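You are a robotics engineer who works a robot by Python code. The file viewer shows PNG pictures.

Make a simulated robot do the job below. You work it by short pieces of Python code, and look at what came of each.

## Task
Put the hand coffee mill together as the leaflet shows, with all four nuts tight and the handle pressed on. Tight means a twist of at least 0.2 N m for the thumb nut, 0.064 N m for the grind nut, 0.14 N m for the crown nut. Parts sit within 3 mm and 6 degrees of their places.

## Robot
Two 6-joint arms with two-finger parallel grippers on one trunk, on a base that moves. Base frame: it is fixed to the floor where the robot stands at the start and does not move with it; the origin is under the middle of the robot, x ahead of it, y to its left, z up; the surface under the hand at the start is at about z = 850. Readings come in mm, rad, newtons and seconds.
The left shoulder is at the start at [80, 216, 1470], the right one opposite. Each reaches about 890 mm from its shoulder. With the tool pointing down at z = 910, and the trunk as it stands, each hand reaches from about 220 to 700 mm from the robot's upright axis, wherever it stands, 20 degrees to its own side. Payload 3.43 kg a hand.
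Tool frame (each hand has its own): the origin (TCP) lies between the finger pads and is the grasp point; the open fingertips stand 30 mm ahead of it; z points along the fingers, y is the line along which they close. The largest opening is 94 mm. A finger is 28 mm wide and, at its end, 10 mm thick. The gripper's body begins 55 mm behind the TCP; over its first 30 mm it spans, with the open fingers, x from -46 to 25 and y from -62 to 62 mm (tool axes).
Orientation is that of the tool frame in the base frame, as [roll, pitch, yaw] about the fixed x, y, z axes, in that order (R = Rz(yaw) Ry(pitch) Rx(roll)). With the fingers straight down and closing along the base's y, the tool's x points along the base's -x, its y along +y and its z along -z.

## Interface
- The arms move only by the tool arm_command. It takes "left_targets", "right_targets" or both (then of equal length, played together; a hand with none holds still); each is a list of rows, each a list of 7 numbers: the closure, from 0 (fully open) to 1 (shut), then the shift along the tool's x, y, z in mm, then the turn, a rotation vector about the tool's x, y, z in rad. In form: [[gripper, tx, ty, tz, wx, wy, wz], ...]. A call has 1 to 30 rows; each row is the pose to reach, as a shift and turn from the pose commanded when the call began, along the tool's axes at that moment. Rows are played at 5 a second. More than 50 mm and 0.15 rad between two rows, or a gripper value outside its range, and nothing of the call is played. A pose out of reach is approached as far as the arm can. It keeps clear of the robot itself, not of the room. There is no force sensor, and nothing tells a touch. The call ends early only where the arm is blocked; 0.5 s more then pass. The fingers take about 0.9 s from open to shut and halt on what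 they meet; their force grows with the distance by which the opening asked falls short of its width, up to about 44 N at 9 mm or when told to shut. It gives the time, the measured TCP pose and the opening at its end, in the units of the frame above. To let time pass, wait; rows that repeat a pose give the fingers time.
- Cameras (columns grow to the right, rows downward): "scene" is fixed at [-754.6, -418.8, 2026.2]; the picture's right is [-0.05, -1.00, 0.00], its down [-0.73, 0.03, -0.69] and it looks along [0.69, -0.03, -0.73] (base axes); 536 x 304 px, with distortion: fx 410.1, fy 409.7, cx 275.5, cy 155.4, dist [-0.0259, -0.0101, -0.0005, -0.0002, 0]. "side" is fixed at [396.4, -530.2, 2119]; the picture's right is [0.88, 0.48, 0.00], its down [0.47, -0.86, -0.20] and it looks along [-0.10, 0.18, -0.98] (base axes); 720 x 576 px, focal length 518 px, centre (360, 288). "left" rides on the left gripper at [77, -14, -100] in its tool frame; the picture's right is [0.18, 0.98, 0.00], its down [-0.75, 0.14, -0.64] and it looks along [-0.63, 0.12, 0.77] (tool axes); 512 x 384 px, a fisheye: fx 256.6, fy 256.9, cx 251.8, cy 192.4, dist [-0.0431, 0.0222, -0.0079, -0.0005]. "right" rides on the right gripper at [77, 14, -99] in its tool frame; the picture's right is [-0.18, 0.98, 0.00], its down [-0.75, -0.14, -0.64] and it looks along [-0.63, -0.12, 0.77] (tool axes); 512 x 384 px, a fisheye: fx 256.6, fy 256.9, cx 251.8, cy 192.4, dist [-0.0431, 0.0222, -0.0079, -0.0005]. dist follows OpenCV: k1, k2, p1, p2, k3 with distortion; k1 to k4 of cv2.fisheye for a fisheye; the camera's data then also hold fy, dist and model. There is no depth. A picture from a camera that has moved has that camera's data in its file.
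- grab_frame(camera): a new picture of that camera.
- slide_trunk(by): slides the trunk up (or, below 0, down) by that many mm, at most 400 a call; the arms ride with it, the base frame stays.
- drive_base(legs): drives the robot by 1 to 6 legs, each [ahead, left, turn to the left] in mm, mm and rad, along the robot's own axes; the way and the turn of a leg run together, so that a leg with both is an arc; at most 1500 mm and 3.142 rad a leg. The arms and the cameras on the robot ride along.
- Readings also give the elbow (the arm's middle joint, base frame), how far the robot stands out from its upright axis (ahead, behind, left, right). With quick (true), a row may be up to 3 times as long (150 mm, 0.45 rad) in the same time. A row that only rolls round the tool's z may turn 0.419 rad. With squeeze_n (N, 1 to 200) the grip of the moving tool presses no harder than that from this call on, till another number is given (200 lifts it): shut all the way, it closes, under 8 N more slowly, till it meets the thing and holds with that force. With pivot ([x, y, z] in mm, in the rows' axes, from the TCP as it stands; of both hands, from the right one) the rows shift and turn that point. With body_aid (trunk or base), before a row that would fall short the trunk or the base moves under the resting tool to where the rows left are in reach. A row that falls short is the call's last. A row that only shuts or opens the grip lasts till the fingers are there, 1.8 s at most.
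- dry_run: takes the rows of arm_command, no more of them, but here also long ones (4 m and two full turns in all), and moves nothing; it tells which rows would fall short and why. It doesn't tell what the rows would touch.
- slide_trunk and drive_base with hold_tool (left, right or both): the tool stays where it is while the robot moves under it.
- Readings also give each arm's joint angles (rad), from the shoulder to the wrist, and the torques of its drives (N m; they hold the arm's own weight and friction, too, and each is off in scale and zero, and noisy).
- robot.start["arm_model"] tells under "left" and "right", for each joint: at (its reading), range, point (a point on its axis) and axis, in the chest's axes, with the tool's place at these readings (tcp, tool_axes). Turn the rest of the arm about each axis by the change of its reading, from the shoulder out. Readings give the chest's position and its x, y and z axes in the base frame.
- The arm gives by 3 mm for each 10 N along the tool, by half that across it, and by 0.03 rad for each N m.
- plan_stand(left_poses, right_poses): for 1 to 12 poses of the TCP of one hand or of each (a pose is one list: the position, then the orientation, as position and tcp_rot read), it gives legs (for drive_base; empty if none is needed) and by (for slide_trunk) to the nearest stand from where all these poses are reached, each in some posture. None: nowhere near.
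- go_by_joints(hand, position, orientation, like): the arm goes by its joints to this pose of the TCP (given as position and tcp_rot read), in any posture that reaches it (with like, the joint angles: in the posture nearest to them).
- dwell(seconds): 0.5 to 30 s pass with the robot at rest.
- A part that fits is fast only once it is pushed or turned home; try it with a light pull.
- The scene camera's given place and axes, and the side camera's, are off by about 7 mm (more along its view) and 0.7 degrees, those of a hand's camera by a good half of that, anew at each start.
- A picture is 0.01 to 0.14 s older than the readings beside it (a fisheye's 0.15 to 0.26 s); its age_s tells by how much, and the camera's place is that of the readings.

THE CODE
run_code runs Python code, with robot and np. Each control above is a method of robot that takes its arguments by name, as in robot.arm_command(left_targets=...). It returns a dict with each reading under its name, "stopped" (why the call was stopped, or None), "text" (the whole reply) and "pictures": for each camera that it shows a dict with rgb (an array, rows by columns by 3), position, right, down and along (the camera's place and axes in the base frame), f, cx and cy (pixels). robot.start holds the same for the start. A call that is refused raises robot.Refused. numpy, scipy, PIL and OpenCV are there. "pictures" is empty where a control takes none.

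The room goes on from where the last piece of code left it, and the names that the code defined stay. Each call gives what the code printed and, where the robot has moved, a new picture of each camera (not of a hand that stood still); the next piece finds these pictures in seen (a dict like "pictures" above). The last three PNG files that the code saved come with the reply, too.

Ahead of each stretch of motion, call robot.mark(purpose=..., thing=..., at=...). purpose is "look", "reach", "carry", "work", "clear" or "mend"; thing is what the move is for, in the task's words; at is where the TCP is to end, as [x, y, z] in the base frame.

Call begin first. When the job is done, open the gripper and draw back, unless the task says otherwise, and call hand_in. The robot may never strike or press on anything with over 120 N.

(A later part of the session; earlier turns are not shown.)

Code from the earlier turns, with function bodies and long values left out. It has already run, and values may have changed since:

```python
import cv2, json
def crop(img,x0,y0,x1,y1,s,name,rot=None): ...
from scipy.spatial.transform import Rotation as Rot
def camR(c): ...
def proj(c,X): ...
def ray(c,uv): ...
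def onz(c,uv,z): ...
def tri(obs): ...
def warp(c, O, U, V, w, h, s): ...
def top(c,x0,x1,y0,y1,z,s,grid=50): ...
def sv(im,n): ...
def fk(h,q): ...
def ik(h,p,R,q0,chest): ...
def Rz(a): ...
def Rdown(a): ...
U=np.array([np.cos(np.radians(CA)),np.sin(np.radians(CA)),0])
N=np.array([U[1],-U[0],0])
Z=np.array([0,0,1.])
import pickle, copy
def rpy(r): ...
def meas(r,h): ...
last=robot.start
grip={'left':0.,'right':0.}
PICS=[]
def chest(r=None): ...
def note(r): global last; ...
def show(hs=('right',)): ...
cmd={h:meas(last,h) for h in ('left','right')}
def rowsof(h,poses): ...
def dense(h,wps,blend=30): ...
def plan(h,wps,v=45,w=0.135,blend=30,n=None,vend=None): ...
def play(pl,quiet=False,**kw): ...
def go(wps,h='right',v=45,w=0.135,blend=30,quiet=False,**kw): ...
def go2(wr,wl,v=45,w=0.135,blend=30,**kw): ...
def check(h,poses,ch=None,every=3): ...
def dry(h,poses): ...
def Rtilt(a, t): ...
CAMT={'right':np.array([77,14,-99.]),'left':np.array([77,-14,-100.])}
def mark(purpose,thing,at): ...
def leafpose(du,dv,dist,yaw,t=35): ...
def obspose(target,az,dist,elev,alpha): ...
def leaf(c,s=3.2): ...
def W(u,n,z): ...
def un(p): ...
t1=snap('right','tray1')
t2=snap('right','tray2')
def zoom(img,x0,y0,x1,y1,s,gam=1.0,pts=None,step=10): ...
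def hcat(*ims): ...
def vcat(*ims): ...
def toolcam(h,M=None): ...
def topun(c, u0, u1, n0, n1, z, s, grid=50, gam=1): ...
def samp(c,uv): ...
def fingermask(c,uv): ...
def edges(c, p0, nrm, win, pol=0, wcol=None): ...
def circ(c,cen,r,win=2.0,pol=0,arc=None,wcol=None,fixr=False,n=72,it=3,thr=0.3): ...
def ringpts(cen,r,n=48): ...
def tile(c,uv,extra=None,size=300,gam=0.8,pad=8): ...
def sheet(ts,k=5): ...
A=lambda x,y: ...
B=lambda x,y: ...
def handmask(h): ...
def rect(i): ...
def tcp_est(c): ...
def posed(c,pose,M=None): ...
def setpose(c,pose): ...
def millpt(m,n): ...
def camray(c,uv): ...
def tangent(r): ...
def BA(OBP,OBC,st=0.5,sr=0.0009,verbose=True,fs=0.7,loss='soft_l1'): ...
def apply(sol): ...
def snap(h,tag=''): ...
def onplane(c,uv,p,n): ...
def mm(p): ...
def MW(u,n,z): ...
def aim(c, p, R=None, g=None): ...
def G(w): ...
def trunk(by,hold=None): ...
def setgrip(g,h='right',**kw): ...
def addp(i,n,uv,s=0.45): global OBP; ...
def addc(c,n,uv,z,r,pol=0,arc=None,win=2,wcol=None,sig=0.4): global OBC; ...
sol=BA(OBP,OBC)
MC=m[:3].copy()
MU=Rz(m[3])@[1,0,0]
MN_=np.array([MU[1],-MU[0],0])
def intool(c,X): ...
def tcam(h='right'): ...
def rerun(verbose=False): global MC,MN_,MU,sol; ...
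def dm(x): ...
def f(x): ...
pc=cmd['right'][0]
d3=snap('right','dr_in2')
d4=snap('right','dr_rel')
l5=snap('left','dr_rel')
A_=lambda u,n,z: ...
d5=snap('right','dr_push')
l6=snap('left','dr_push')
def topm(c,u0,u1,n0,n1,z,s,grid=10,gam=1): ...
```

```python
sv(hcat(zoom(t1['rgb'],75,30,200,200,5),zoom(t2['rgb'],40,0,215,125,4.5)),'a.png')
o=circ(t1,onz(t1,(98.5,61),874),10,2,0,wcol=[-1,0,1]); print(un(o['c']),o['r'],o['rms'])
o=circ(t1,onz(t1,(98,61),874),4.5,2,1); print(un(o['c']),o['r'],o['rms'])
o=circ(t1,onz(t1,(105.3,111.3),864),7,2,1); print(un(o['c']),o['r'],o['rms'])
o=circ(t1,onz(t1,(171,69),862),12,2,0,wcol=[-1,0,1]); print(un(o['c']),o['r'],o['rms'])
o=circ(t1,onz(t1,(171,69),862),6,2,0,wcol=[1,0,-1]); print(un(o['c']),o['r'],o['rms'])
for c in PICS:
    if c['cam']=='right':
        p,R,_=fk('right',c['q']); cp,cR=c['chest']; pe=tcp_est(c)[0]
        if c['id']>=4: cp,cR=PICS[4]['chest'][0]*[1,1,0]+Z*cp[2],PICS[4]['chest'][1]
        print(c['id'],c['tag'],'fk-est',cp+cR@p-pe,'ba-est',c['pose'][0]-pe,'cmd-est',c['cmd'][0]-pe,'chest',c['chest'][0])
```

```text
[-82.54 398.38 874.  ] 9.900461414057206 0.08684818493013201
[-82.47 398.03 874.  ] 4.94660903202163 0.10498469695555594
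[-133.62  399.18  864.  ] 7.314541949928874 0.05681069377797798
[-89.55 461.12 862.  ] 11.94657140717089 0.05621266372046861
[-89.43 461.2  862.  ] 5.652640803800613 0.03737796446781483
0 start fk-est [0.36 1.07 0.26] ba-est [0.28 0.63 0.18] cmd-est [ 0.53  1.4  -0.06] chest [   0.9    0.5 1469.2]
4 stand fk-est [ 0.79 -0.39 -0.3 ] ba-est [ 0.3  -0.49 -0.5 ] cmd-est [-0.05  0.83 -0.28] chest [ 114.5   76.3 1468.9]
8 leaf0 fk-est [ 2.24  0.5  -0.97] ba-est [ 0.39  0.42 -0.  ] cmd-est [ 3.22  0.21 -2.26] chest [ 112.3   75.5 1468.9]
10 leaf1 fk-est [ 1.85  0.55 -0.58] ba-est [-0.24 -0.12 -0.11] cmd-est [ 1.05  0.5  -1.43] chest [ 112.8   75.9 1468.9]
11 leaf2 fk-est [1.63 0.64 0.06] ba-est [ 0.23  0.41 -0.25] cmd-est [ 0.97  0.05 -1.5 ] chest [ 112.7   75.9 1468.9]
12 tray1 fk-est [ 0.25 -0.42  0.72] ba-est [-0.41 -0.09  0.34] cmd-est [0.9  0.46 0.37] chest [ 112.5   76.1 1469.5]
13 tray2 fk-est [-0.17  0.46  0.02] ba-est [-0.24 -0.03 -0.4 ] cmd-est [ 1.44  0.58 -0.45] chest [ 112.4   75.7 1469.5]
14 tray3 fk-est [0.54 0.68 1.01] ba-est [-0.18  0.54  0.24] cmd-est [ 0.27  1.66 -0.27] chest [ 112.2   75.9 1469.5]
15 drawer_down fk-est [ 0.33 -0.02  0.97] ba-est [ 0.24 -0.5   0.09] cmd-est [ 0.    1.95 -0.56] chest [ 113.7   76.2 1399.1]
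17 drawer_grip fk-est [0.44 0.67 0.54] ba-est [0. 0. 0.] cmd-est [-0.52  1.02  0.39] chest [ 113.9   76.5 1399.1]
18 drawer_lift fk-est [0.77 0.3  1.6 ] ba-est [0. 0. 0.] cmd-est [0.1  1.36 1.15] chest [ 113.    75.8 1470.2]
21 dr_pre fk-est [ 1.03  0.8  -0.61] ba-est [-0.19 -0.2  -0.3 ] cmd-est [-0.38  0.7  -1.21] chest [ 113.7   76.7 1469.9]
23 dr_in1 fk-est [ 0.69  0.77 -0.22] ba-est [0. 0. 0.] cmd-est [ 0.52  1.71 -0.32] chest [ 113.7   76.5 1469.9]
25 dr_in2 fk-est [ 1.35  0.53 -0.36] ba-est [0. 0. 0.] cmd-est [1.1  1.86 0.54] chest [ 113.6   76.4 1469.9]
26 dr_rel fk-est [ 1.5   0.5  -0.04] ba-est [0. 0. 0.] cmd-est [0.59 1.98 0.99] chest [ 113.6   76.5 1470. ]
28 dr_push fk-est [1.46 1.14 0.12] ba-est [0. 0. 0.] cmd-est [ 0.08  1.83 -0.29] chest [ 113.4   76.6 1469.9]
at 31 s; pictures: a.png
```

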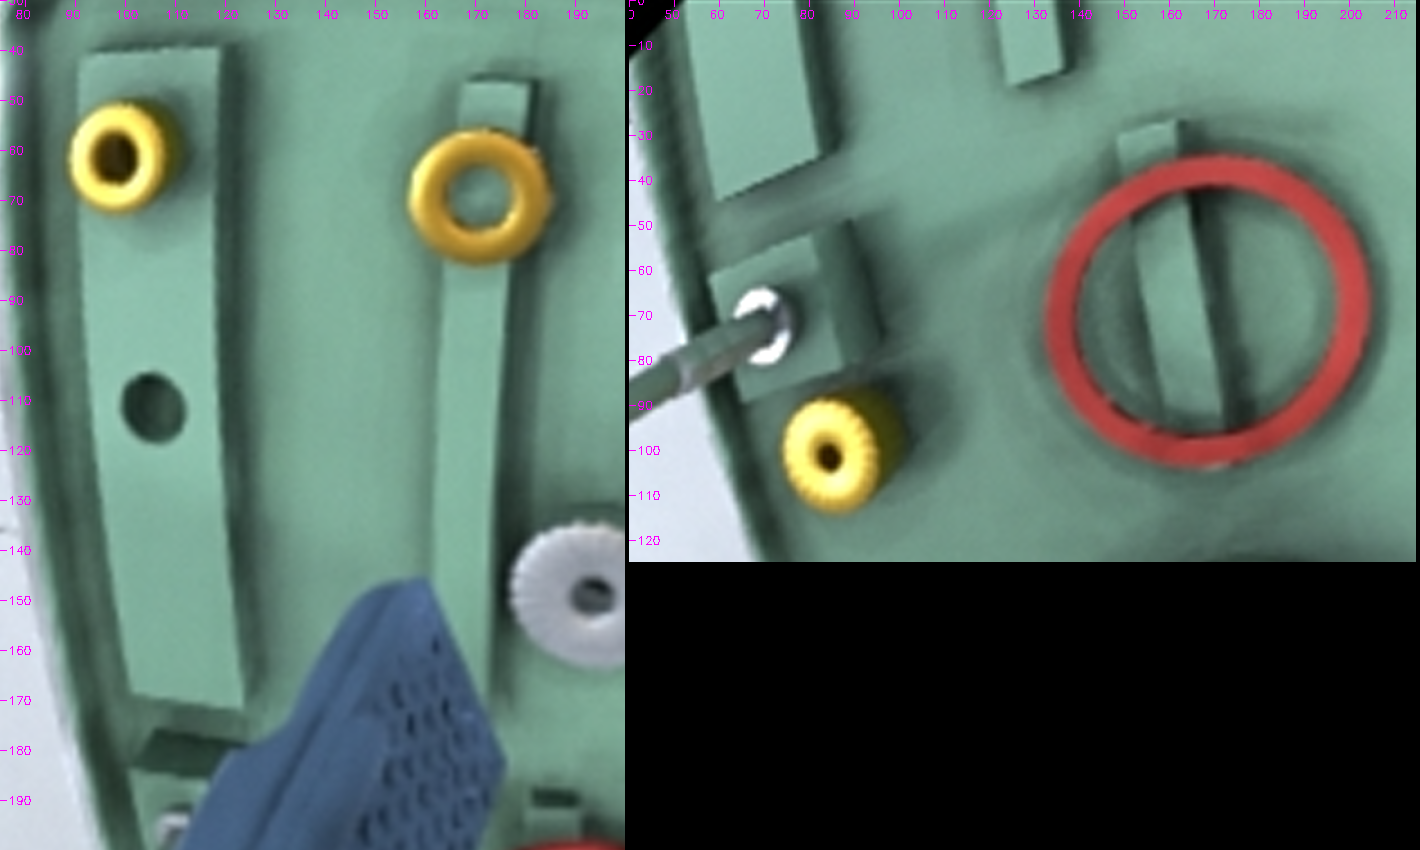

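```python
def obspose2(az,hd,zc,t):
    cam=MC-Rz(az)@np.array([hd,0,0]); cam[2]=zc; R=Rtilt(az,t); return cam-R@CAMT['left'],R
for az,hd,zc,t in [(-100,260,1040,58),(-90,260,1040,58),(-80,260,1040,58),(-100,260,1030,52)]:
    ob=obspose2(az,hd,zc,t); q,e=ik('left',*ob,last['left_joint angles'],chest()); print(az,q,e,ob[0],mm(ob[0]))
wp=[(A_(0,-135,935),),(MW(-150,-150,965),Rdown(30),G(30)),(W(60,385,960),Rdown(0),G(45)),(W(-82.5,398.2,935),Rdown(-20),G(45))]
pp=plan('right',wp,blend=40); check('right',pp); dry('right',pp)
```

```text
-100 [ 0.34  0.48  0.    1.19  1.02 -1.84 -1.62] 1.4811926424888472e-13 [ 735.07  131.92 1052.31] [ 115.94  -69.4  1052.31]
-90 [ 0.37  0.32  0.    1.44  1.03 -1.75 -1.46] 2.9841887621228293e-13 [ 711.95  136.39 1052.31] [ 102.12  -88.47 1052.31]
-80 [ 0.37  0.17  0.    1.65  1.01 -1.65 -1.32] 3.840004776453798e-13 [ 688.4   136.78 1052.31] [  85.21 -104.86 1052.31]
-100 [ 0.32  0.47  0.    1.19  0.91 -1.8  -1.64] 3.4761226788926437e-13 [ 734.97  131.33 1029.11] [ 115.46  -69.04 1029.11]
0 [598.  92. 936.] q [-0.75  0.5   1.1   0.   -1.6  -0.25] e 0.0 elb [ 316.  -56. 1170.] wr [ 598.   92. 1141.]
3 [494.  13. 962.] q [-0.7   0.12  1.73  0.   -1.85 -0.11] e 0.0 elb [ 207. -119. 1115.] wr [ 494.   13. 1167.]
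6 [413. -93. 963.] q [-0.47 -0.18  2.06  0.   -1.88 -0.1 ] e 0.0 elb [ 105. -158. 1107.] wr [ 412.  -93. 1168.]
9 [ 334. -202.  961.] q [-0.02 -0.41  2.23  0.   -1.82 -0.33] e 0.0 elb [  27. -126. 1123.] wr [ 334. -202. 1166.]
12 [ 250. -304.  946.] q [ 0.65 -0.46  2.22  0.   -1.75 -0.72] e 0.0 elb [  56.  -50. 1129.] wr [ 249. -304. 1151.]
14 [ 209. -349.  935.] q [ 0.94 -0.41  2.15  0.   -1.74 -0.86] e 0.0 elb [  95.  -51. 1122.] wr [ 209. -349. 1140.]
right hand would fall short: row 12, 13, 14, 15 (row 12: the arm would meet the robot's body; short by 17.0 mm and 0.035 rad; no clear posture reaches the last pose from here; it does with the base 0.0 mm ahead and 100.0 to the left; with body_aid the robot looks for a place from which the rows are in reach)
at 31 s; pictures: scene, side
```

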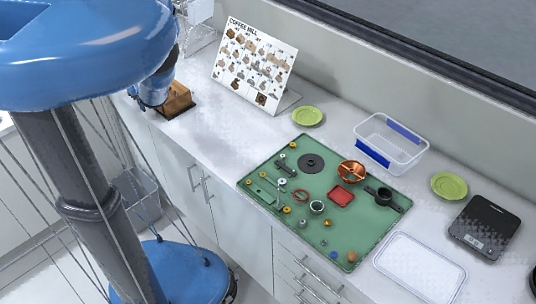

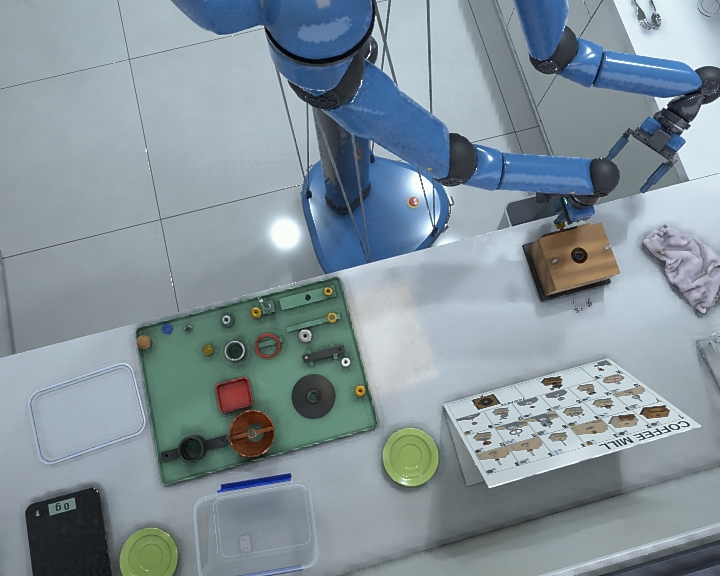

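```python
def reach_ok(p,a,via=True):
    wp=[(MW(-150,-100,975),Rdown(30),0),(W(60,500,975),Rdown(0),0),(np.r_[p[:2],975],Rdown(a),0),(p,Rdown(a),0)]
    rows=rowsof('right',[(w[0],w[1],0) for w in wp])
    return robot.dry_run(right_targets=rows)['text'][:150]
for du,dn in [(0,20),(0,40),(-40,0),(-60,0),(-80,0),(-40,20),(-120,0)]:
    print(du,dn,reach_ok(W(-82.5+du,398+dn,895),-20))
print('washer',reach_ok(W(-89.5,461,890),-47))
print('shaft',reach_ok(W(-238,400,1000),-47))
def pose6(p,R): return list(map(float,p))+list(map(float,Rot.from_matrix(R).as_euler('xyz')))
print(robot.plan_stand(right_poses=[pose6(W(-82.5,398,895),Rdown(-20)),pose6(W(-82.5,398,950),Rdown(-20)),pose6(MW(0,0,965),Rdown(60)),pose6(MW(0,0,1110),Rdown(60))])['text'])
```

```text
0 20 right hand would fall short: row 3, 4 (row 3: the arm would meet the robot's body; short by 69.0 mm and 0.14 rad; no clear posture reaches the last po
0 40 right hand would fall short: row 3, 4 (row 3: the arm would meet the robot's body; short by 46.0 mm and 0.105 rad; no clear posture reaches the last p
-40 0 right hand would fall short: row 3, 4 (row 3: the arm would meet the robot's body; short by 114.0 mm and 0.192 rad; no clear posture reaches the last 
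-60 0 right hand would fall short: row 3, 4 (row 3: the arm would meet the robot's body; short by 126.0 mm and 0.192 rad; no clear posture reaches the last 
-80 0 right hand would fall short: row 3, 4 (row 3: the arm would meet the robot's body; short by 139.0 mm and 0.192 rad; no clear posture reaches the last 
-40 20 right hand would fall short: row 3, 4 (row 3: the arm would meet the robot's body; short by 93.0 mm and 0.157 rad; no clear posture reaches the last p
-120 0 right hand would fall short: row 3, 4 (row 3: the arm would meet the robot's body; short by 165.0 mm and 0.209 rad; another posture of the arm reaches
washer every row is in reach
shaft right hand would fall short: row 3, 4 (row 3: the arm would meet the robot's body; short by 182.0 mm and 0.471 rad; another posture of the arm reaches
legs: [[-75.0, 75.0, 0.0], [0.0, 0.0, 0.262]]
by: 0.0
at 31 s; pictures: scene, side
```

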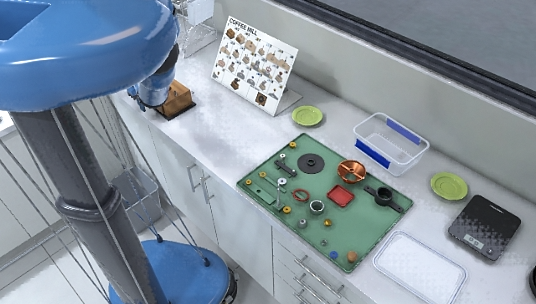

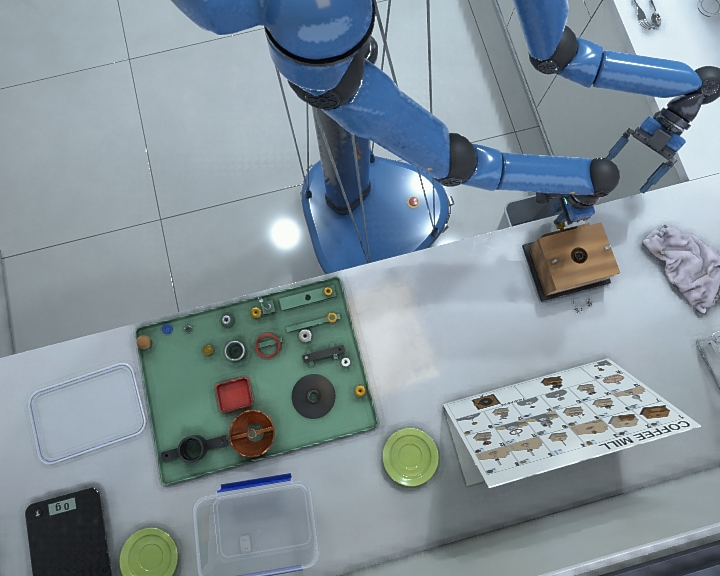

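```python
def reach_off(p,a,off,zs=975):
    p=np.asarray(p,float)-off
    sh=chest()[0]+chest()[1]@np.array([79.6,-215.5,0]); d=p-sh; d[2]=0; r=np.linalg.norm(d); d/=r
    far=sh+d*max(r,420); far[2]=975
    mid=sh+Rz(-20)@np.array([430,0,0]); mid[2]=975
    wp=[(MW(-150,-100,975),Rdown(30)),(mid,Rdown(0)),(far,Rdown(a)),(p,Rdown(a))]
    return round(r),robot.dry_run(right_targets=rowsof('right',[(w[0],w[1],0) for w in wp]))['text'][:130]
for du,dn in [(60,-40),(65,-55)]:
    off=U*du+N*dn; print('---',du,dn)
    for nm,p,a in [('bush',W(-82.5,398,893),-20),('bush up',W(-82.5,398,950),-20),('washer',W(-89.5,461,888),-47),('shaft',W(-238,400,950),-47),('shaft up',W(-238,400,1000),-47),('spring',W(-438,409,885),-47),('cone',W(-341,404,885),-47),('mill',MW(0,0,965),60),('mill hi',MW(0,0,1125),60)]:
        print(nm,reach_off(p,a,off))
```

```text
--- 60 -40
bush (273, 'every row is in reach')
bush up (273, 'every row is in reach')
washer (332, 'every row is in reach')
shaft (377, 'every row is in reach')
shaft up (377, 'every row is in reach')
spring (551, 'every row is in reach')
cone (464, 'every row is in reach')
mill (554, 'every row is in reach')
mill hi (554, 'right hand would fall short: row 4 (row 4: joint 5 at its end (1 is at the shoulder); short by 23.0 mm and 0.0 rad; no clear postu')
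--- 65 -55
bush (288, 'every row is in reach')
bush up (288, 'every row is in reach')
washer (347, 'every row is in reach')
shaft (391, 'every row is in reach')
shaft up (391, 'every row is in reach')
spring (563, 'every row is in reach')
cone (476, 'every row is in reach')
mill (558, 'every row is in reach')
mill hi (558, 'right hand would fall short: row 4 (row 4: joint 5 at its end (1 is at the shoulder); short by 19.0 mm and 0.0 rad; no clear postu')
at 31 s; pictures: scene, side
```

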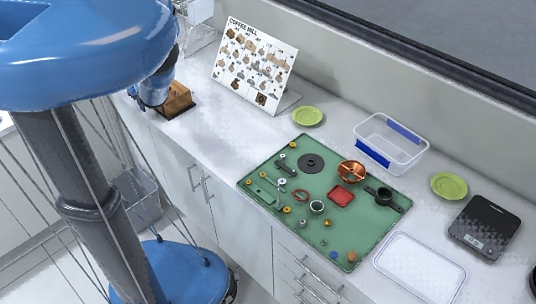

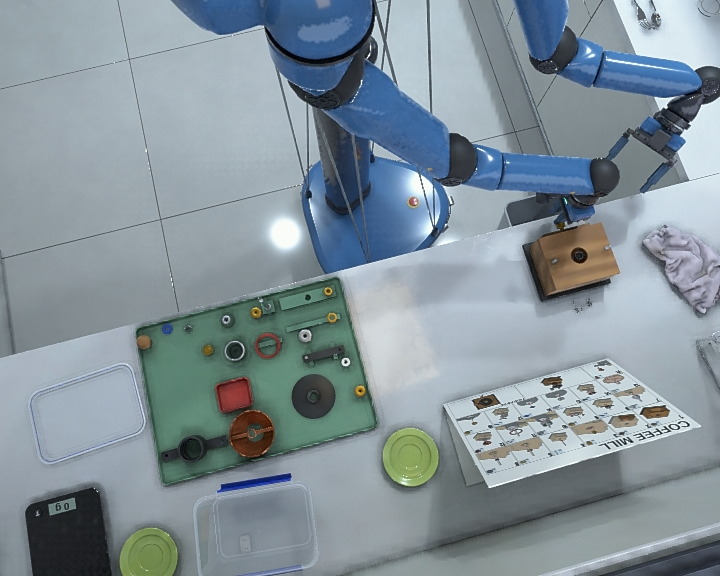

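```python
def drive(off,turn=0):
    cp,cR=chest(); hd=np.degrees(np.arctan2(cR[1,0],cR[0,0]))
    leg=Rz(-hd-turn/2)@np.asarray(off,float)
    old={h:meas(last,h) for h in cmd}; oc=copy.deepcopy(cmd)
    r=robot.drive_base(legs=[[float(leg[0]),float(leg[1]),float(np.radians(turn))]]); note(r)
    cp2,cR2=chest(); dh=np.degrees(np.arctan2(cR2[1,0],cR2[0,0]))-hd
    for h in cmd:
        p=Rz(dh)@(oc[h][0]-cp)+cp2; p[2]=oc[h][0][2]; cmd[h]=(p,Rz(dh)@oc[h][1])
    print('base',un(cp2),hd+dh,r['stopped']); show(('right','left')); return r
pc=cmd['right'][0]; R_=cmd['right'][1]
play({'right':[(pc+MN_*1.8,R_,grip['right']),(pc+MN_*1.8,R_,grip['right']),(pc-MN_*5,R_,grip['right']),(pc-MN_*16+Z*4,R_,grip['right'])]})
mark('reach','brass bush',W(-82.5,398.2,932))
drive(U*62-N*44)
OB2=obspose2(-95,262,1040,58)
wp=[(MW(-60,-150,965),Rdown(35),G(24)),(W(130,430,962),Rdown(5),G(44)),(W(-82.5,398.2,932),Rdown(-20),G(44))]
pp=plan('right',wp,blend=40); check('right',pp); t_=robot.dry_run(right_targets=rowsof('right',pp))['text']; print(t_)
if 'every row' in t_:
    go2(wp,[OB2],blend=40)
    b1=snap('right','bush_hover'); l7=snap('left','ob2')
    sv(zoom(b1['rgb'],130,20,400,230,5),'a.png')
```

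```text
right t 32.7 p [606.9 100.2 927.8] err [-1.02 -0.46  0.81] rot err [-0.07 -0.06  0.01] w 18.1 q [-0.76  0.55  0.    0.99 -0.   -1.54 -0.26] chest z 1469.4 stop None
base [ 199.33  -26.19 1470.  ] -15.206375166700017 None
right t 34.4 p [623.8 178.9 925.8] err [-0.51  0.59 -1.19] rot err [-0.14  0.02 -0.02] w 18.1 q [-0.76  0.55  0.    0.98 -0.   -1.53 -0.26] chest z 1470.0 stop None
left t 34.4 p [ 714.7  289.4 1020.5] err [-1.13  0.18  0.8 ] rot err [-0.3  -0.12  0.15] w 93.9 q [ 0.47  0.38  0.    1.33  0.85 -1.95 -1.72] chest z 1470.0 stop None
0 [610. 157. 935.] q [-0.73  0.47  1.14  0.   -1.61 -0.26] e 0.0 elb [ 325.   13. 1164.] wr [ 610.  157. 1140.]
3 [541.  51. 964.] q [-0.58  0.17  1.68  0.   -1.84 -0.27] e 0.0 elb [ 241.  -46. 1119.] wr [ 541.   51. 1169.]
6 [478. -62. 964.] q [-0.3  -0.06  1.94  0.   -1.88 -0.34] e 0.0 elb [ 165.  -75. 1107.] wr [ 478.  -62. 1169.]
9 [ 416. -176.  963.] q [ 0.1  -0.18  2.06  0.   -1.88 -0.54] e 0.0 elb [ 122.  -65. 1107.] wr [ 416. -176. 1168.]
12 [ 328. -268.  952.] q [ 0.56 -0.25  2.08  0.   -1.83 -0.77] e 0.0 elb [ 113.  -36. 1110.] wr [ 328. -268. 1157.]
15 [ 224. -338.  935.] q [ 1.03 -0.22  2.01  0.   -1.78 -0.98] e 0.0 elb [ 137.  -32. 1109.] wr [ 224. -338. 1140.]
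16 [ 209. -349.  932.] q [ 1.09 -0.21  1.98  0.   -1.78 -1.01] e 0.0 elb [ 141.  -38. 1108.] wr [ 209. -349. 1137.]
right hand would fall short: row 14, 15, 16, 17 (row 14: the arm would meet the robot's body; short by 6.0 mm and 0.017 rad; another posture of the arm reaches the last pose; with body_aid the robot looks for a place from which the rows are in reach)
at 34 s; pictures: scene, right, left, side
```

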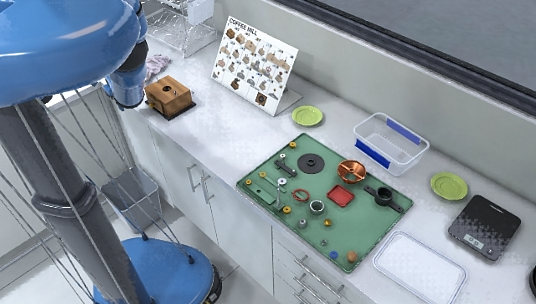

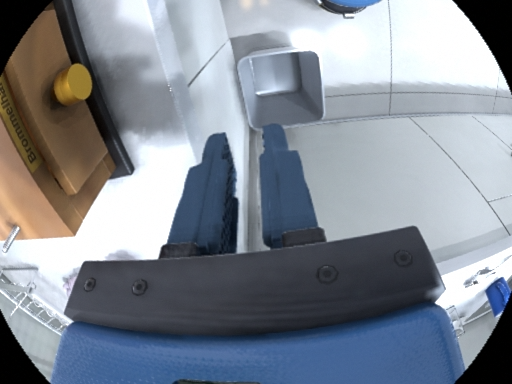

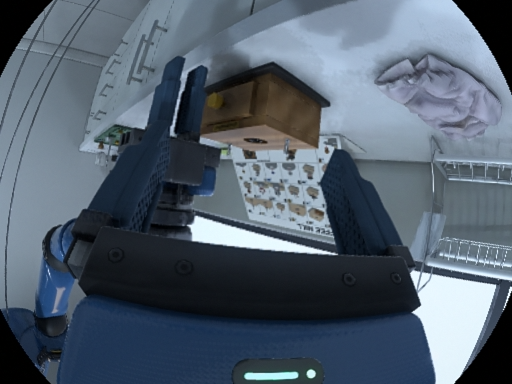

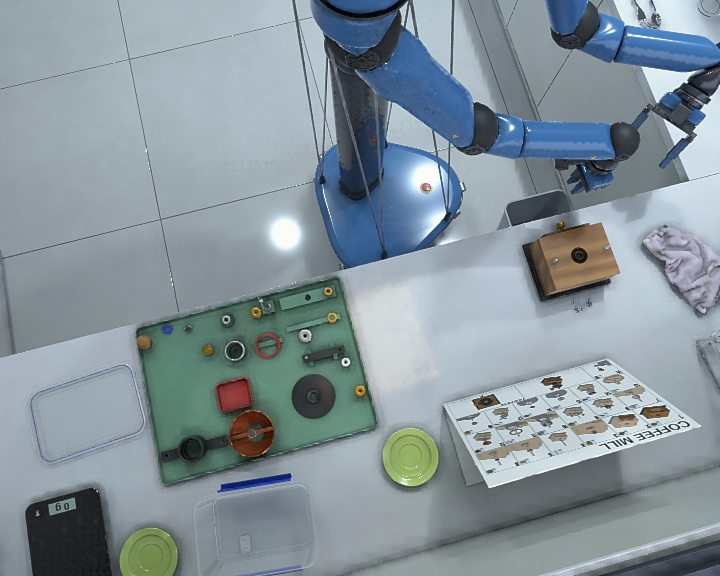

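```python
def okay(h,pp):
    t_=robot.dry_run(**{h+'_targets':rowsof(h,pp if len(pp)<=30 else pp[1::2]+[pp[-1]])})['text']
    if 'every row' not in t_: print(t_)
    return 'every row' in t_
wp=[(MW(-70,-135,965),Rdown(35),G(24)),(W(170,470,962),Rdown(8),G(44)),(W(-30,455,945),Rdown(-15),G(44)),(W(-82.5,398.2,932),Rdown(-20),G(44))]
pp=plan('right',wp,blend=40)
if okay('right',pp) and okay('left',plan('left',[OB2])):
    go2(wp,[OB2],blend=40)
    b1=snap('right','bush_hover'); l7=snap('left','ob2')
    sv(zoom(b1['rgb'],130,20,400,230,5),'a.png')
```

```text
left hand would fall short: row 4, 5 (row 4: the arm would meet the other arm; short by 26.0 mm and 0.035 rad; the last pose is in reach with the trunk moved by -100.0 mm; with body_aid the robot looks for a place from which the rows are in reach)
at 34 s; pictures: scene, side
```

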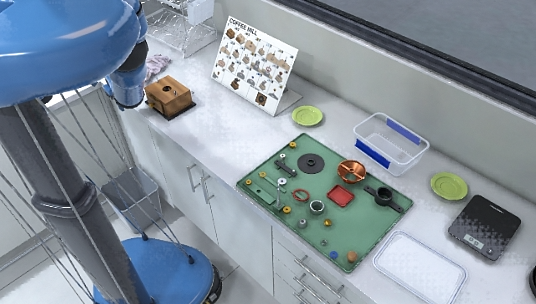

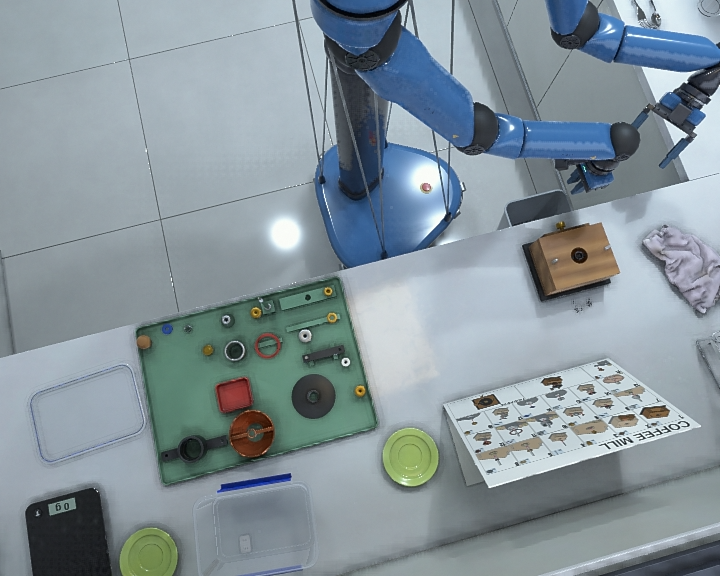

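```python
def dry2(pr,pl):
    t_=robot.dry_run(right_targets=rowsof('right',pr),left_targets=rowsof('left',pl))['text']
    if 'every row' not in t_ or 'short' in t_: print(t_); return False
    return True
pr=plan('right',wp,blend=40); pl=plan('left',[OB2],n=len(pr))
print(dry2(pr,pl))
for a in (20,45,85):
    ex=[(W(170,500,1000),Rdown(10),0),(MW(0,0,1080),Rdown(a),0),(MW(0,0,965),Rdown(a),0)]
    print(a,dry2(pr+ex,pl+[pl[-1]]*3))
```

```text
True
right hand would fall short: row 20 (row 20: joint 5 at its end (1 is at the shoulder); short by 288.0 mm and 0.157 rad; another posture of the arm reaches the last pose; with body_aid the robot looks for a place from which the rows are in reach)
20 False
right hand would fall short: row 20 (row 20: joint 5 at its end (1 is at the shoulder); short by 288.0 mm and 0.489 rad; another posture of the arm reaches the last pose; with body_aid the robot looks for a place from which the rows are in reach)
45 False
right hand would fall short: row 20 (row 20: joint 5 at its end (1 is at the shoulder); short by 286.0 mm and 1.047 rad; another posture of the arm reaches the last pose; with body_aid the robot looks for a place from which the rows are in reach)
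85 False
at 34 s; pictures: scene, side
```

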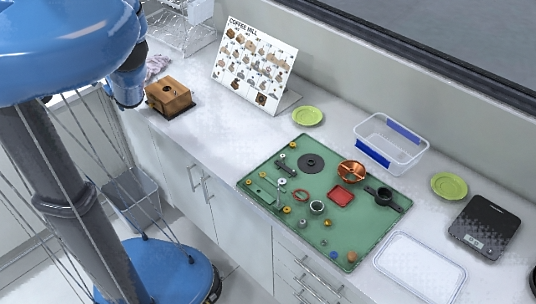

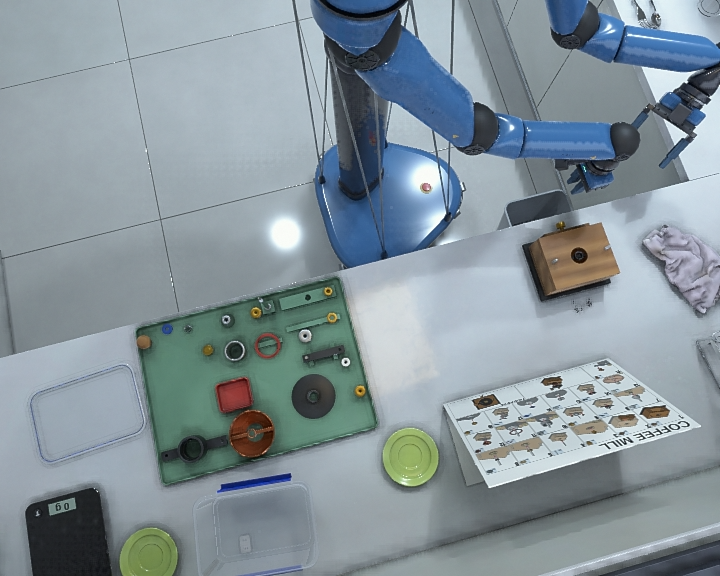

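```python
for a in (20,45,85):
    ex=[(W(170,500,980),Rdown(10),0),(MW(0,0,1020),Rdown(a),0),(MW(0,0,965),Rdown(a),0)]
    print(a,dry2(pr+ex,pl+[pl[-1]]*3))
play({'right':pr,'left':pl})
b1=snap('right','bush_hover'); l7=snap('left','ob2')
sv(zoom(b1['rgb'],130,20,400,230,5),'a.png')
```

```text
20 True
45 True
85 True
right t 39.2 p [ 209.1 -352.8  933.4] err [ 0.3  -3.84  1.4 ] rot err [ 0.01  0.12 -0.03] w 44.0 q [ 1.09 -0.2   0.    1.99  0.   -1.78 -1.  ] chest z 1471.0 stop None
left t 39.2 p [ 721.9  135.5 1053.6] err [-1.88 -1.16  1.29] rot err [0.02 0.02 0.11] w 93.9 q [ 0.2   0.34  0.    1.41  1.02 -1.69 -1.43] chest z 1471.0 stop None
at 39 s; pictures: scene, right, left, side, a.png
```

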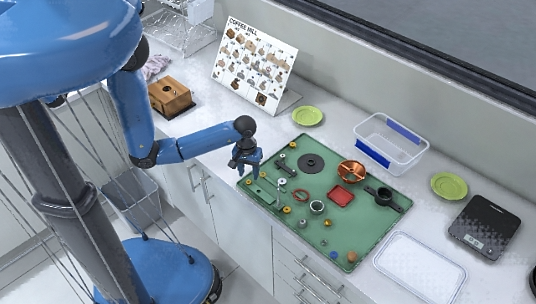

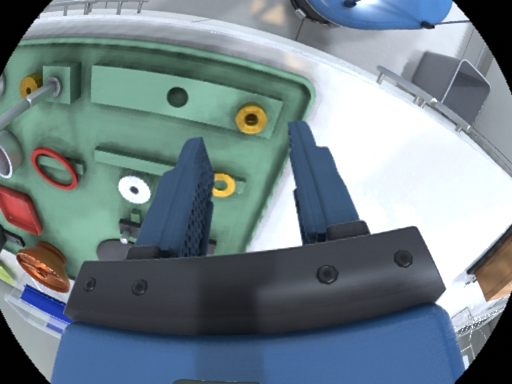

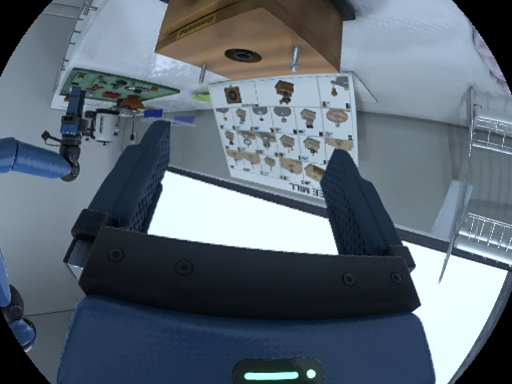

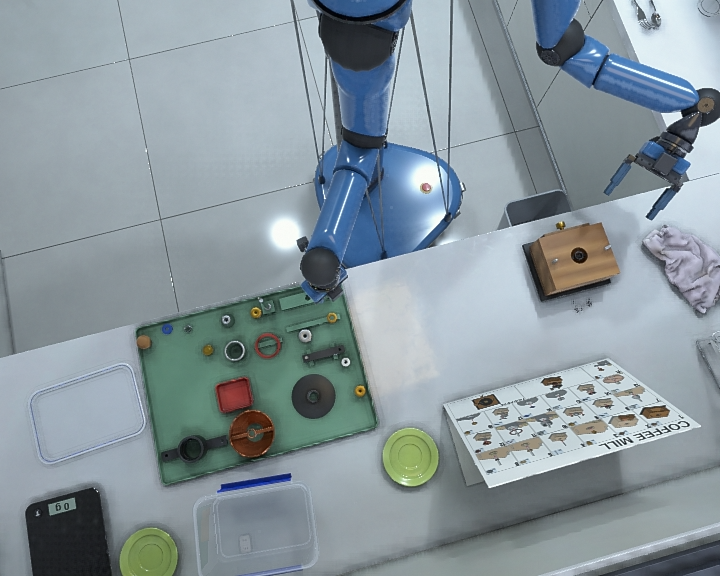

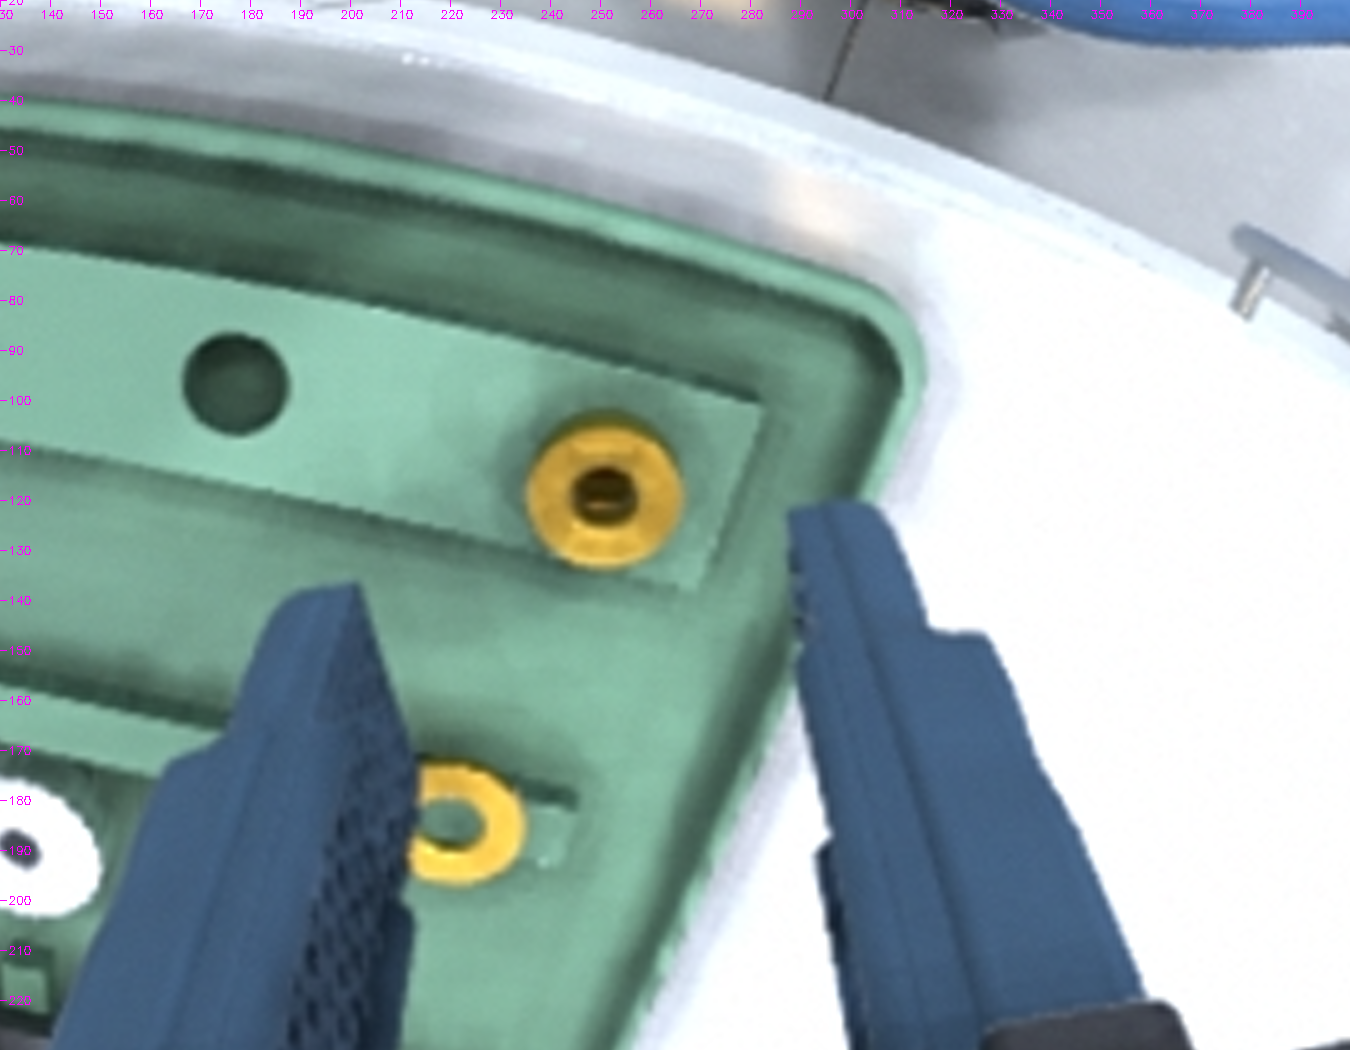

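```python
ts=[addc(t1,'bush',(98.3,61.3),874,10,0,wcol=[-1,0,1]),addc(b1,'bush',(251,119.3),874,10,0,wcol=[-1,0,.3]),
addc(t1,'rackh',(105.3,111.3),864,7.3,1),addc(b1,'rackh',(177.3,96.8),864,7.3,1),
addc(t1,'washh',(171,69),862,5.6,0,wcol=[1,0,-1]),addc(b1,'washh',(220,184.5),862,5.6,0,wcol=[1,0,-1],arc=[(-140,130)]),
addc(b1,'gnuth',(133.5,189.8),865,4.2,1),addc(b1,'bushh',(251,119),874,4.2,1),addc(t1,'bushh',(98,61),874,4.5,1)]
sv(sheet(ts,5),'a.png')
rerun(); 
for n in ('bush','bushh','rackh','washh','gnuth'): print(n,un(sol['C'][n][:3]),sol['C'][n][3])
print(b1['pose'][0]-tcp_est(b1)[0],un(b1['pose'][0]))
sv(hcat(zoom(b1['rgb'],0,55,110,145,8,0.8),zoom(l7['rgb'],190,25,310,95,6,0.7)),'b.png')
```

```text
12 bush [-82.54 398.38 874.  ] 9.9 0.09 72
30 bush [-84.64 395.63 874.  ] 9.75 0.09 72
12 rackh [-133.62  399.17  864.  ] 7.31 0.06 72
30 rackh [-135.5   396.25  864.  ] 7.43 0.07 72
12 washh [-89.43 461.2  862.  ] 5.65 0.04 72
30 washh [-90.13 461.73 862.  ] 5.14 0.06 46
30 gnuth [-163.1  486.6  865. ] 3.98 0.1 72
30 bushh [-84.67 395.48 874.  ] 4.28 0.1 72
12 bushh [-82.47 398.03 874.  ] 4.95 0.1 72
cost 168.2199753823576 902
right [-6.34 -0.18  9.53] [-0.27 -0.29 -0.37] sd [0.35 0.29 0.58] [0.07 0.08 0.08]
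left [ 1.22 -1.44  2.15] [-0.84 -0.76 -0.18] sd [0.42 0.37 0.63] [0.06 0.07 0.07]
finger [13.73  0.86 -0.17] [0.19 0.24 0.48]
mill [697.99   2.09 934.84  43.17  79.84  64.43  66.11  24.03] [0.3  0.39 0.45 0.12 0.24 0.24 0.27 0.31]
bush [-83.39 396.94 871.07] 9.978794719439616
bushh [-83.35 396.71 871.16] 4.68194850636845
rackh [-135.25  397.68  860.79] 7.495355508433126
washh [-89.46 461.5  862.17] 5.470117390081122
gnuth [-162.76  488.96  862.66] 4.196797009698248
[ 0.66  0.46 -0.04] [-83.48 401.4  933.46]
at 39 s; pictures: a.png, b.png
```

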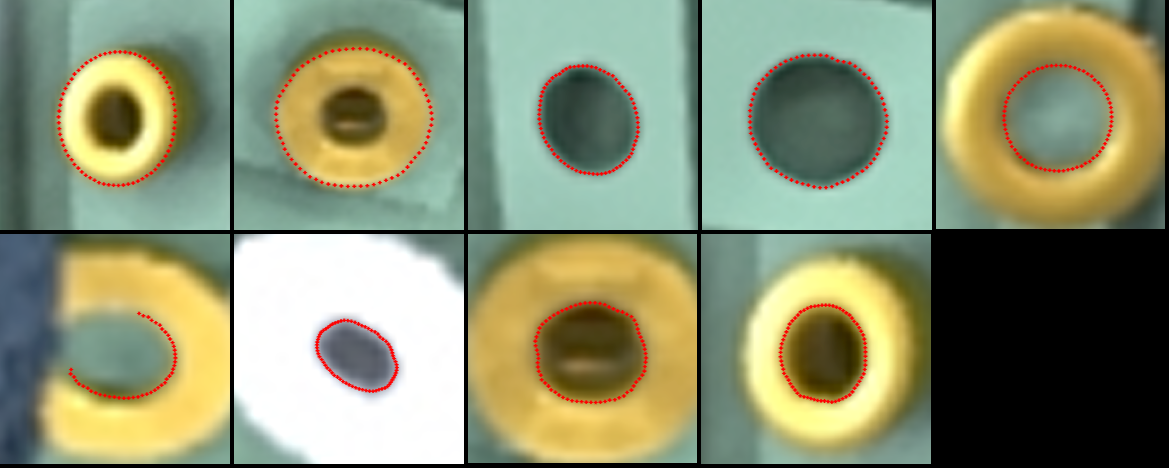

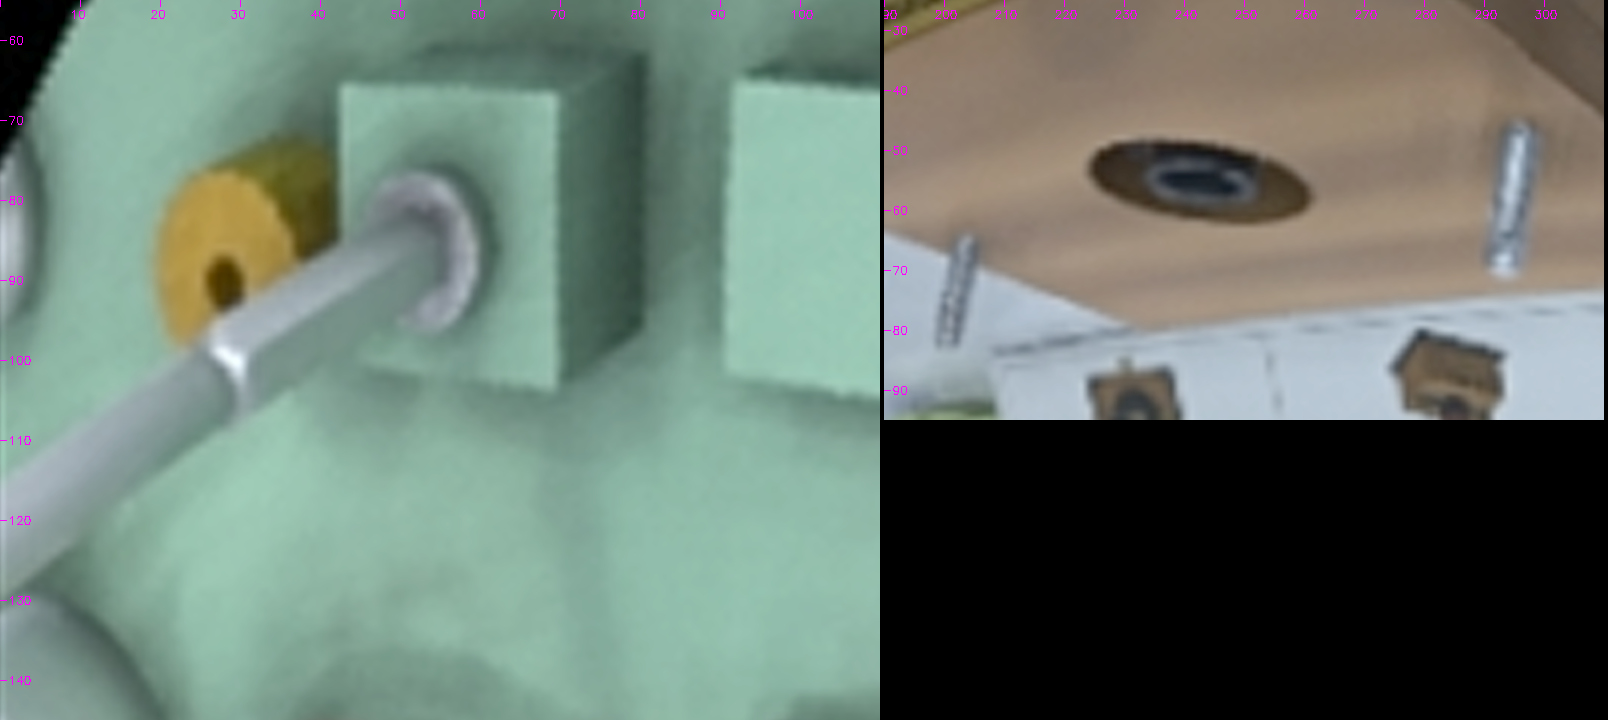

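```python
def anchor(c):
    h=c['cam']; cmd[h]=(c['pose'][0].copy(),cmd[h][1]); c['cmd']=copy.deepcopy(cmd[h])
anchor(b1); anchor(l7)
pb=sol['C']['bush'][:3].copy(); pg=pb.copy(); pg[2]=895.8
mark('reach','brass bush',pg)
go([(pg+Z*18,Rdown(-20),G(36)),(pg,Rdown(-20),G(32))],v=14,blend=8)
b2=snap('right','bush_down')
ts=[addc(b2,'bush',pb,0,10,0,wcol=[-1,0,.3]),addc(b2,'rackh',sol['C']['rackh'][:3],0,7.4,1)]
rerun(); pb=sol['C']['bush'][:3].copy(); print(un(pb),sol['C']['bush'][3],'in tool',intool(b2,pb),un(b2['pose'][0]))
sv(zoom(b2['rgb'],195,105,305,200,10,0.8,pts=[proj(b2,ringpts(pb,10)),proj(b2,ringpts(pb-Z*6,10))]),'a.png')
```

```text
right t 41.6 p [ 205.9 -347.7  895.2] err [-1.4   0.93 -0.6 ] rot err [ 0.12  0.08 -0.03] w 32.1 q [ 1.09 -0.22  0.    1.88 -0.   -1.66 -1.01] chest z 1471.0 stop None
32 bush [-84.76 395.76 871.07] 9.89 0.09 72
32 rackh [-136.46  396.55  860.79] 7.62 0.07 72
cost 171.86933003732372 936
right [-6.35 -0.16  9.51] [-0.28 -0.29 -0.39] sd [0.35 0.29 0.58] [0.07 0.08 0.08]
left [ 1.24 -1.45  2.11] [-0.85 -0.76 -0.19] sd [0.42 0.37 0.63] [0.06 0.07 0.07]
finger [13.74  0.88 -0.18] [0.19 0.24 0.48]
mill [698.01   2.13 934.84  43.18  79.85  64.43  66.12  24.03] [0.3  0.39 0.45 0.12 0.24 0.24 0.27 0.31]
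[-83.71 396.67 870.45] 9.989912788599819 in tool [-0.42 -0.4  24.49] [-83.53 396.17 894.94]
at 42 s; pictures: scene, right, side, a.png
```

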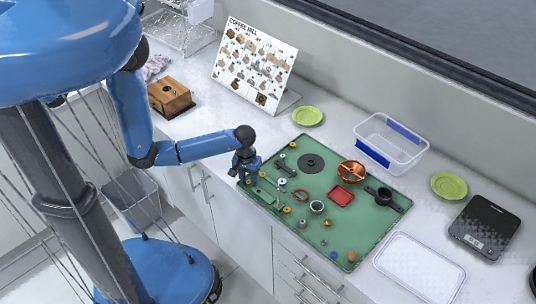

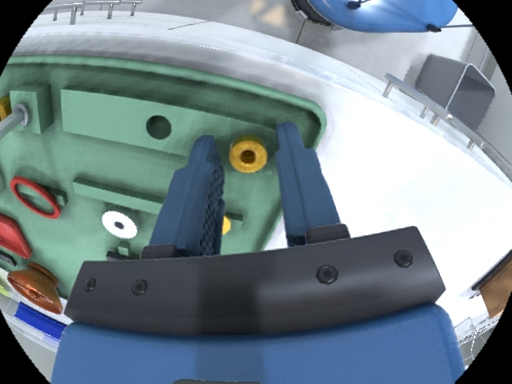

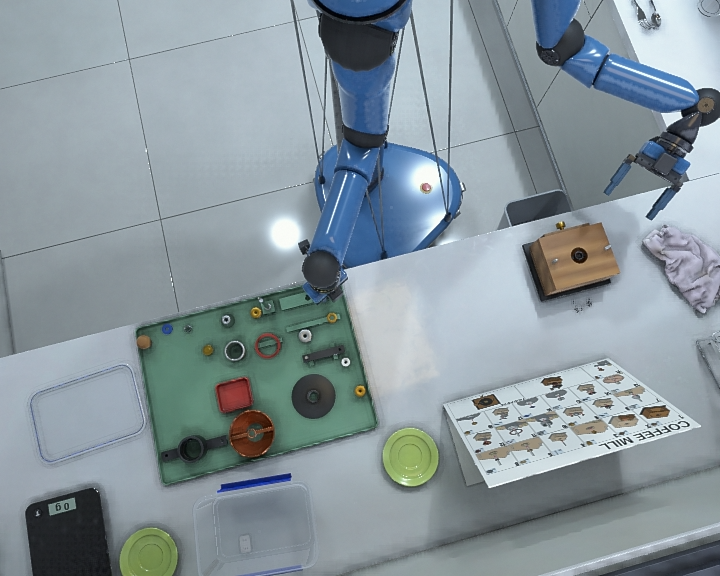

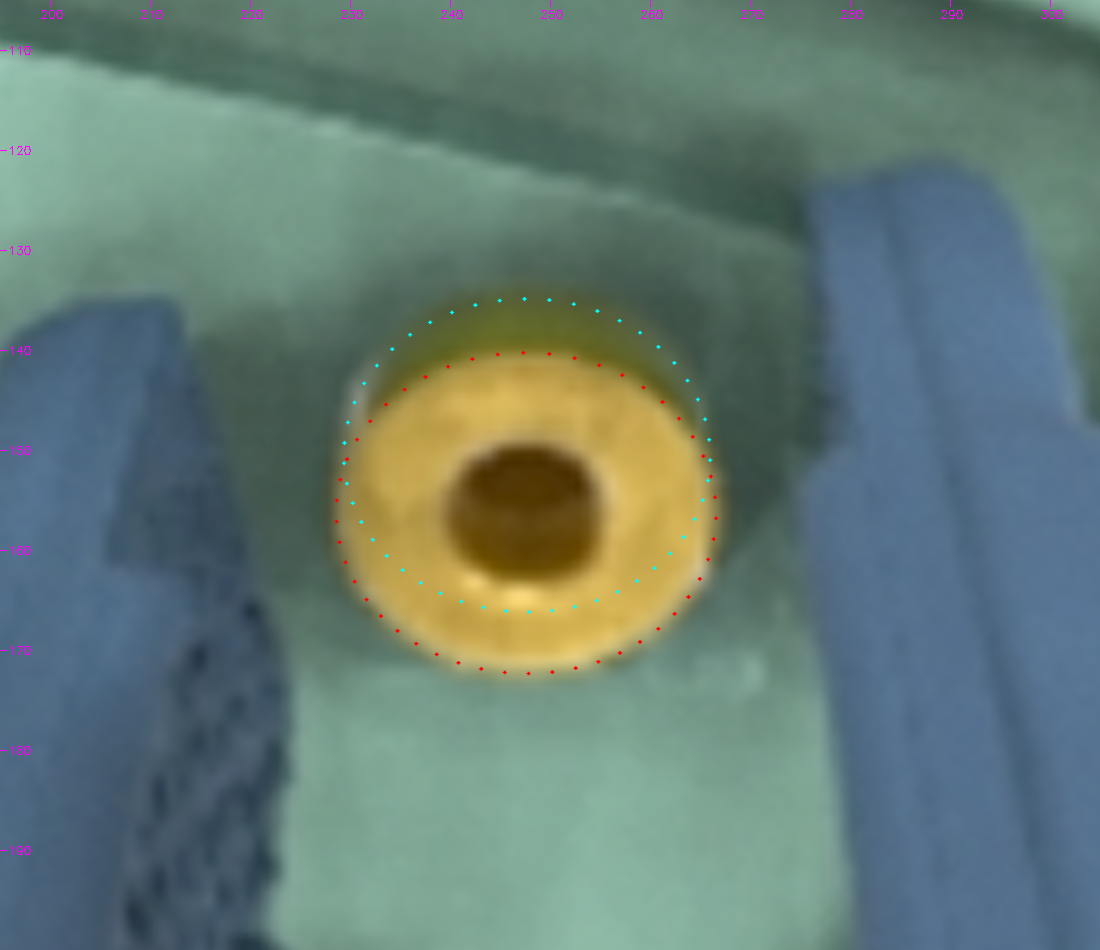

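```python
setgrip(1.0)
b3=snap('right','bush_grip')
tc=tcam()
def inhand(c,zt,r,guess=(0,0),**kw):
    # circle on a held part, fitted in the tool frame at depth zt
    t=tcam(); t['rgb']=c['rgb']; t['id']=None
    o=circ(t,[guess[0],guess[1],zt],r,**kw); return o
o=inhand(b3,24.5,4.3,pol=1); print('in hand',o['c'],o['r'],o['rms'])
mark('carry','brass bush',MW(0,0,965))
pc=cmd['right'][0]
wp=[(pc+Z*40,),(W(-30,455,950),Rdown(-12)),(W(170,480,975),Rdown(18)),(MW(-90,-70,998),Rdown(52)),(MW(0,0,988),Rdown(60))]
pp=plan('right',wp,blend=25)
if okay('right',pp):
    play({'right':pp})
    b4=snap('right','bush_over'); l8=snap('left','bush_over')
    o=inhand(b4,24.5,4.3,pol=1); print('in hand',o['c'],o['r'],o['rms'])
    sv(hcat(zoom(b4['rgb'],190,90,310,200,6.5,0.8),zoom(l8['rgb'],195,30,305,130,7,0.7)),'a.png')
```

```text
right t 42.3 p [ 206.1 -347.7  894.7] err [-1.2   0.93 -1.1 ] rot err [ 0.14  0.13 -0.03] w 17.7 q [ 1.09 -0.22  0.    1.88 -0.   -1.66 -1.01] chest z 1471.0 stop None
in hand [-0.36 -0.01 24.5 ] 4.333264233042464 0.2076173119879448
right t 46.3 p [694.1   3.5 985.9] err [-3.91  1.37 -2.1 ] rot err [-0.19  0.01 -0.09] w 17.7 q [-0.41  0.59  0.    1.1  -0.   -1.69 -0.9 ] chest z 1471.1 stop None
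in hand [-0.74  0.31 24.5 ] 4.8945037042677 0.21598503258098328
at 46 s; pictures: scene, right, side, a.png
```

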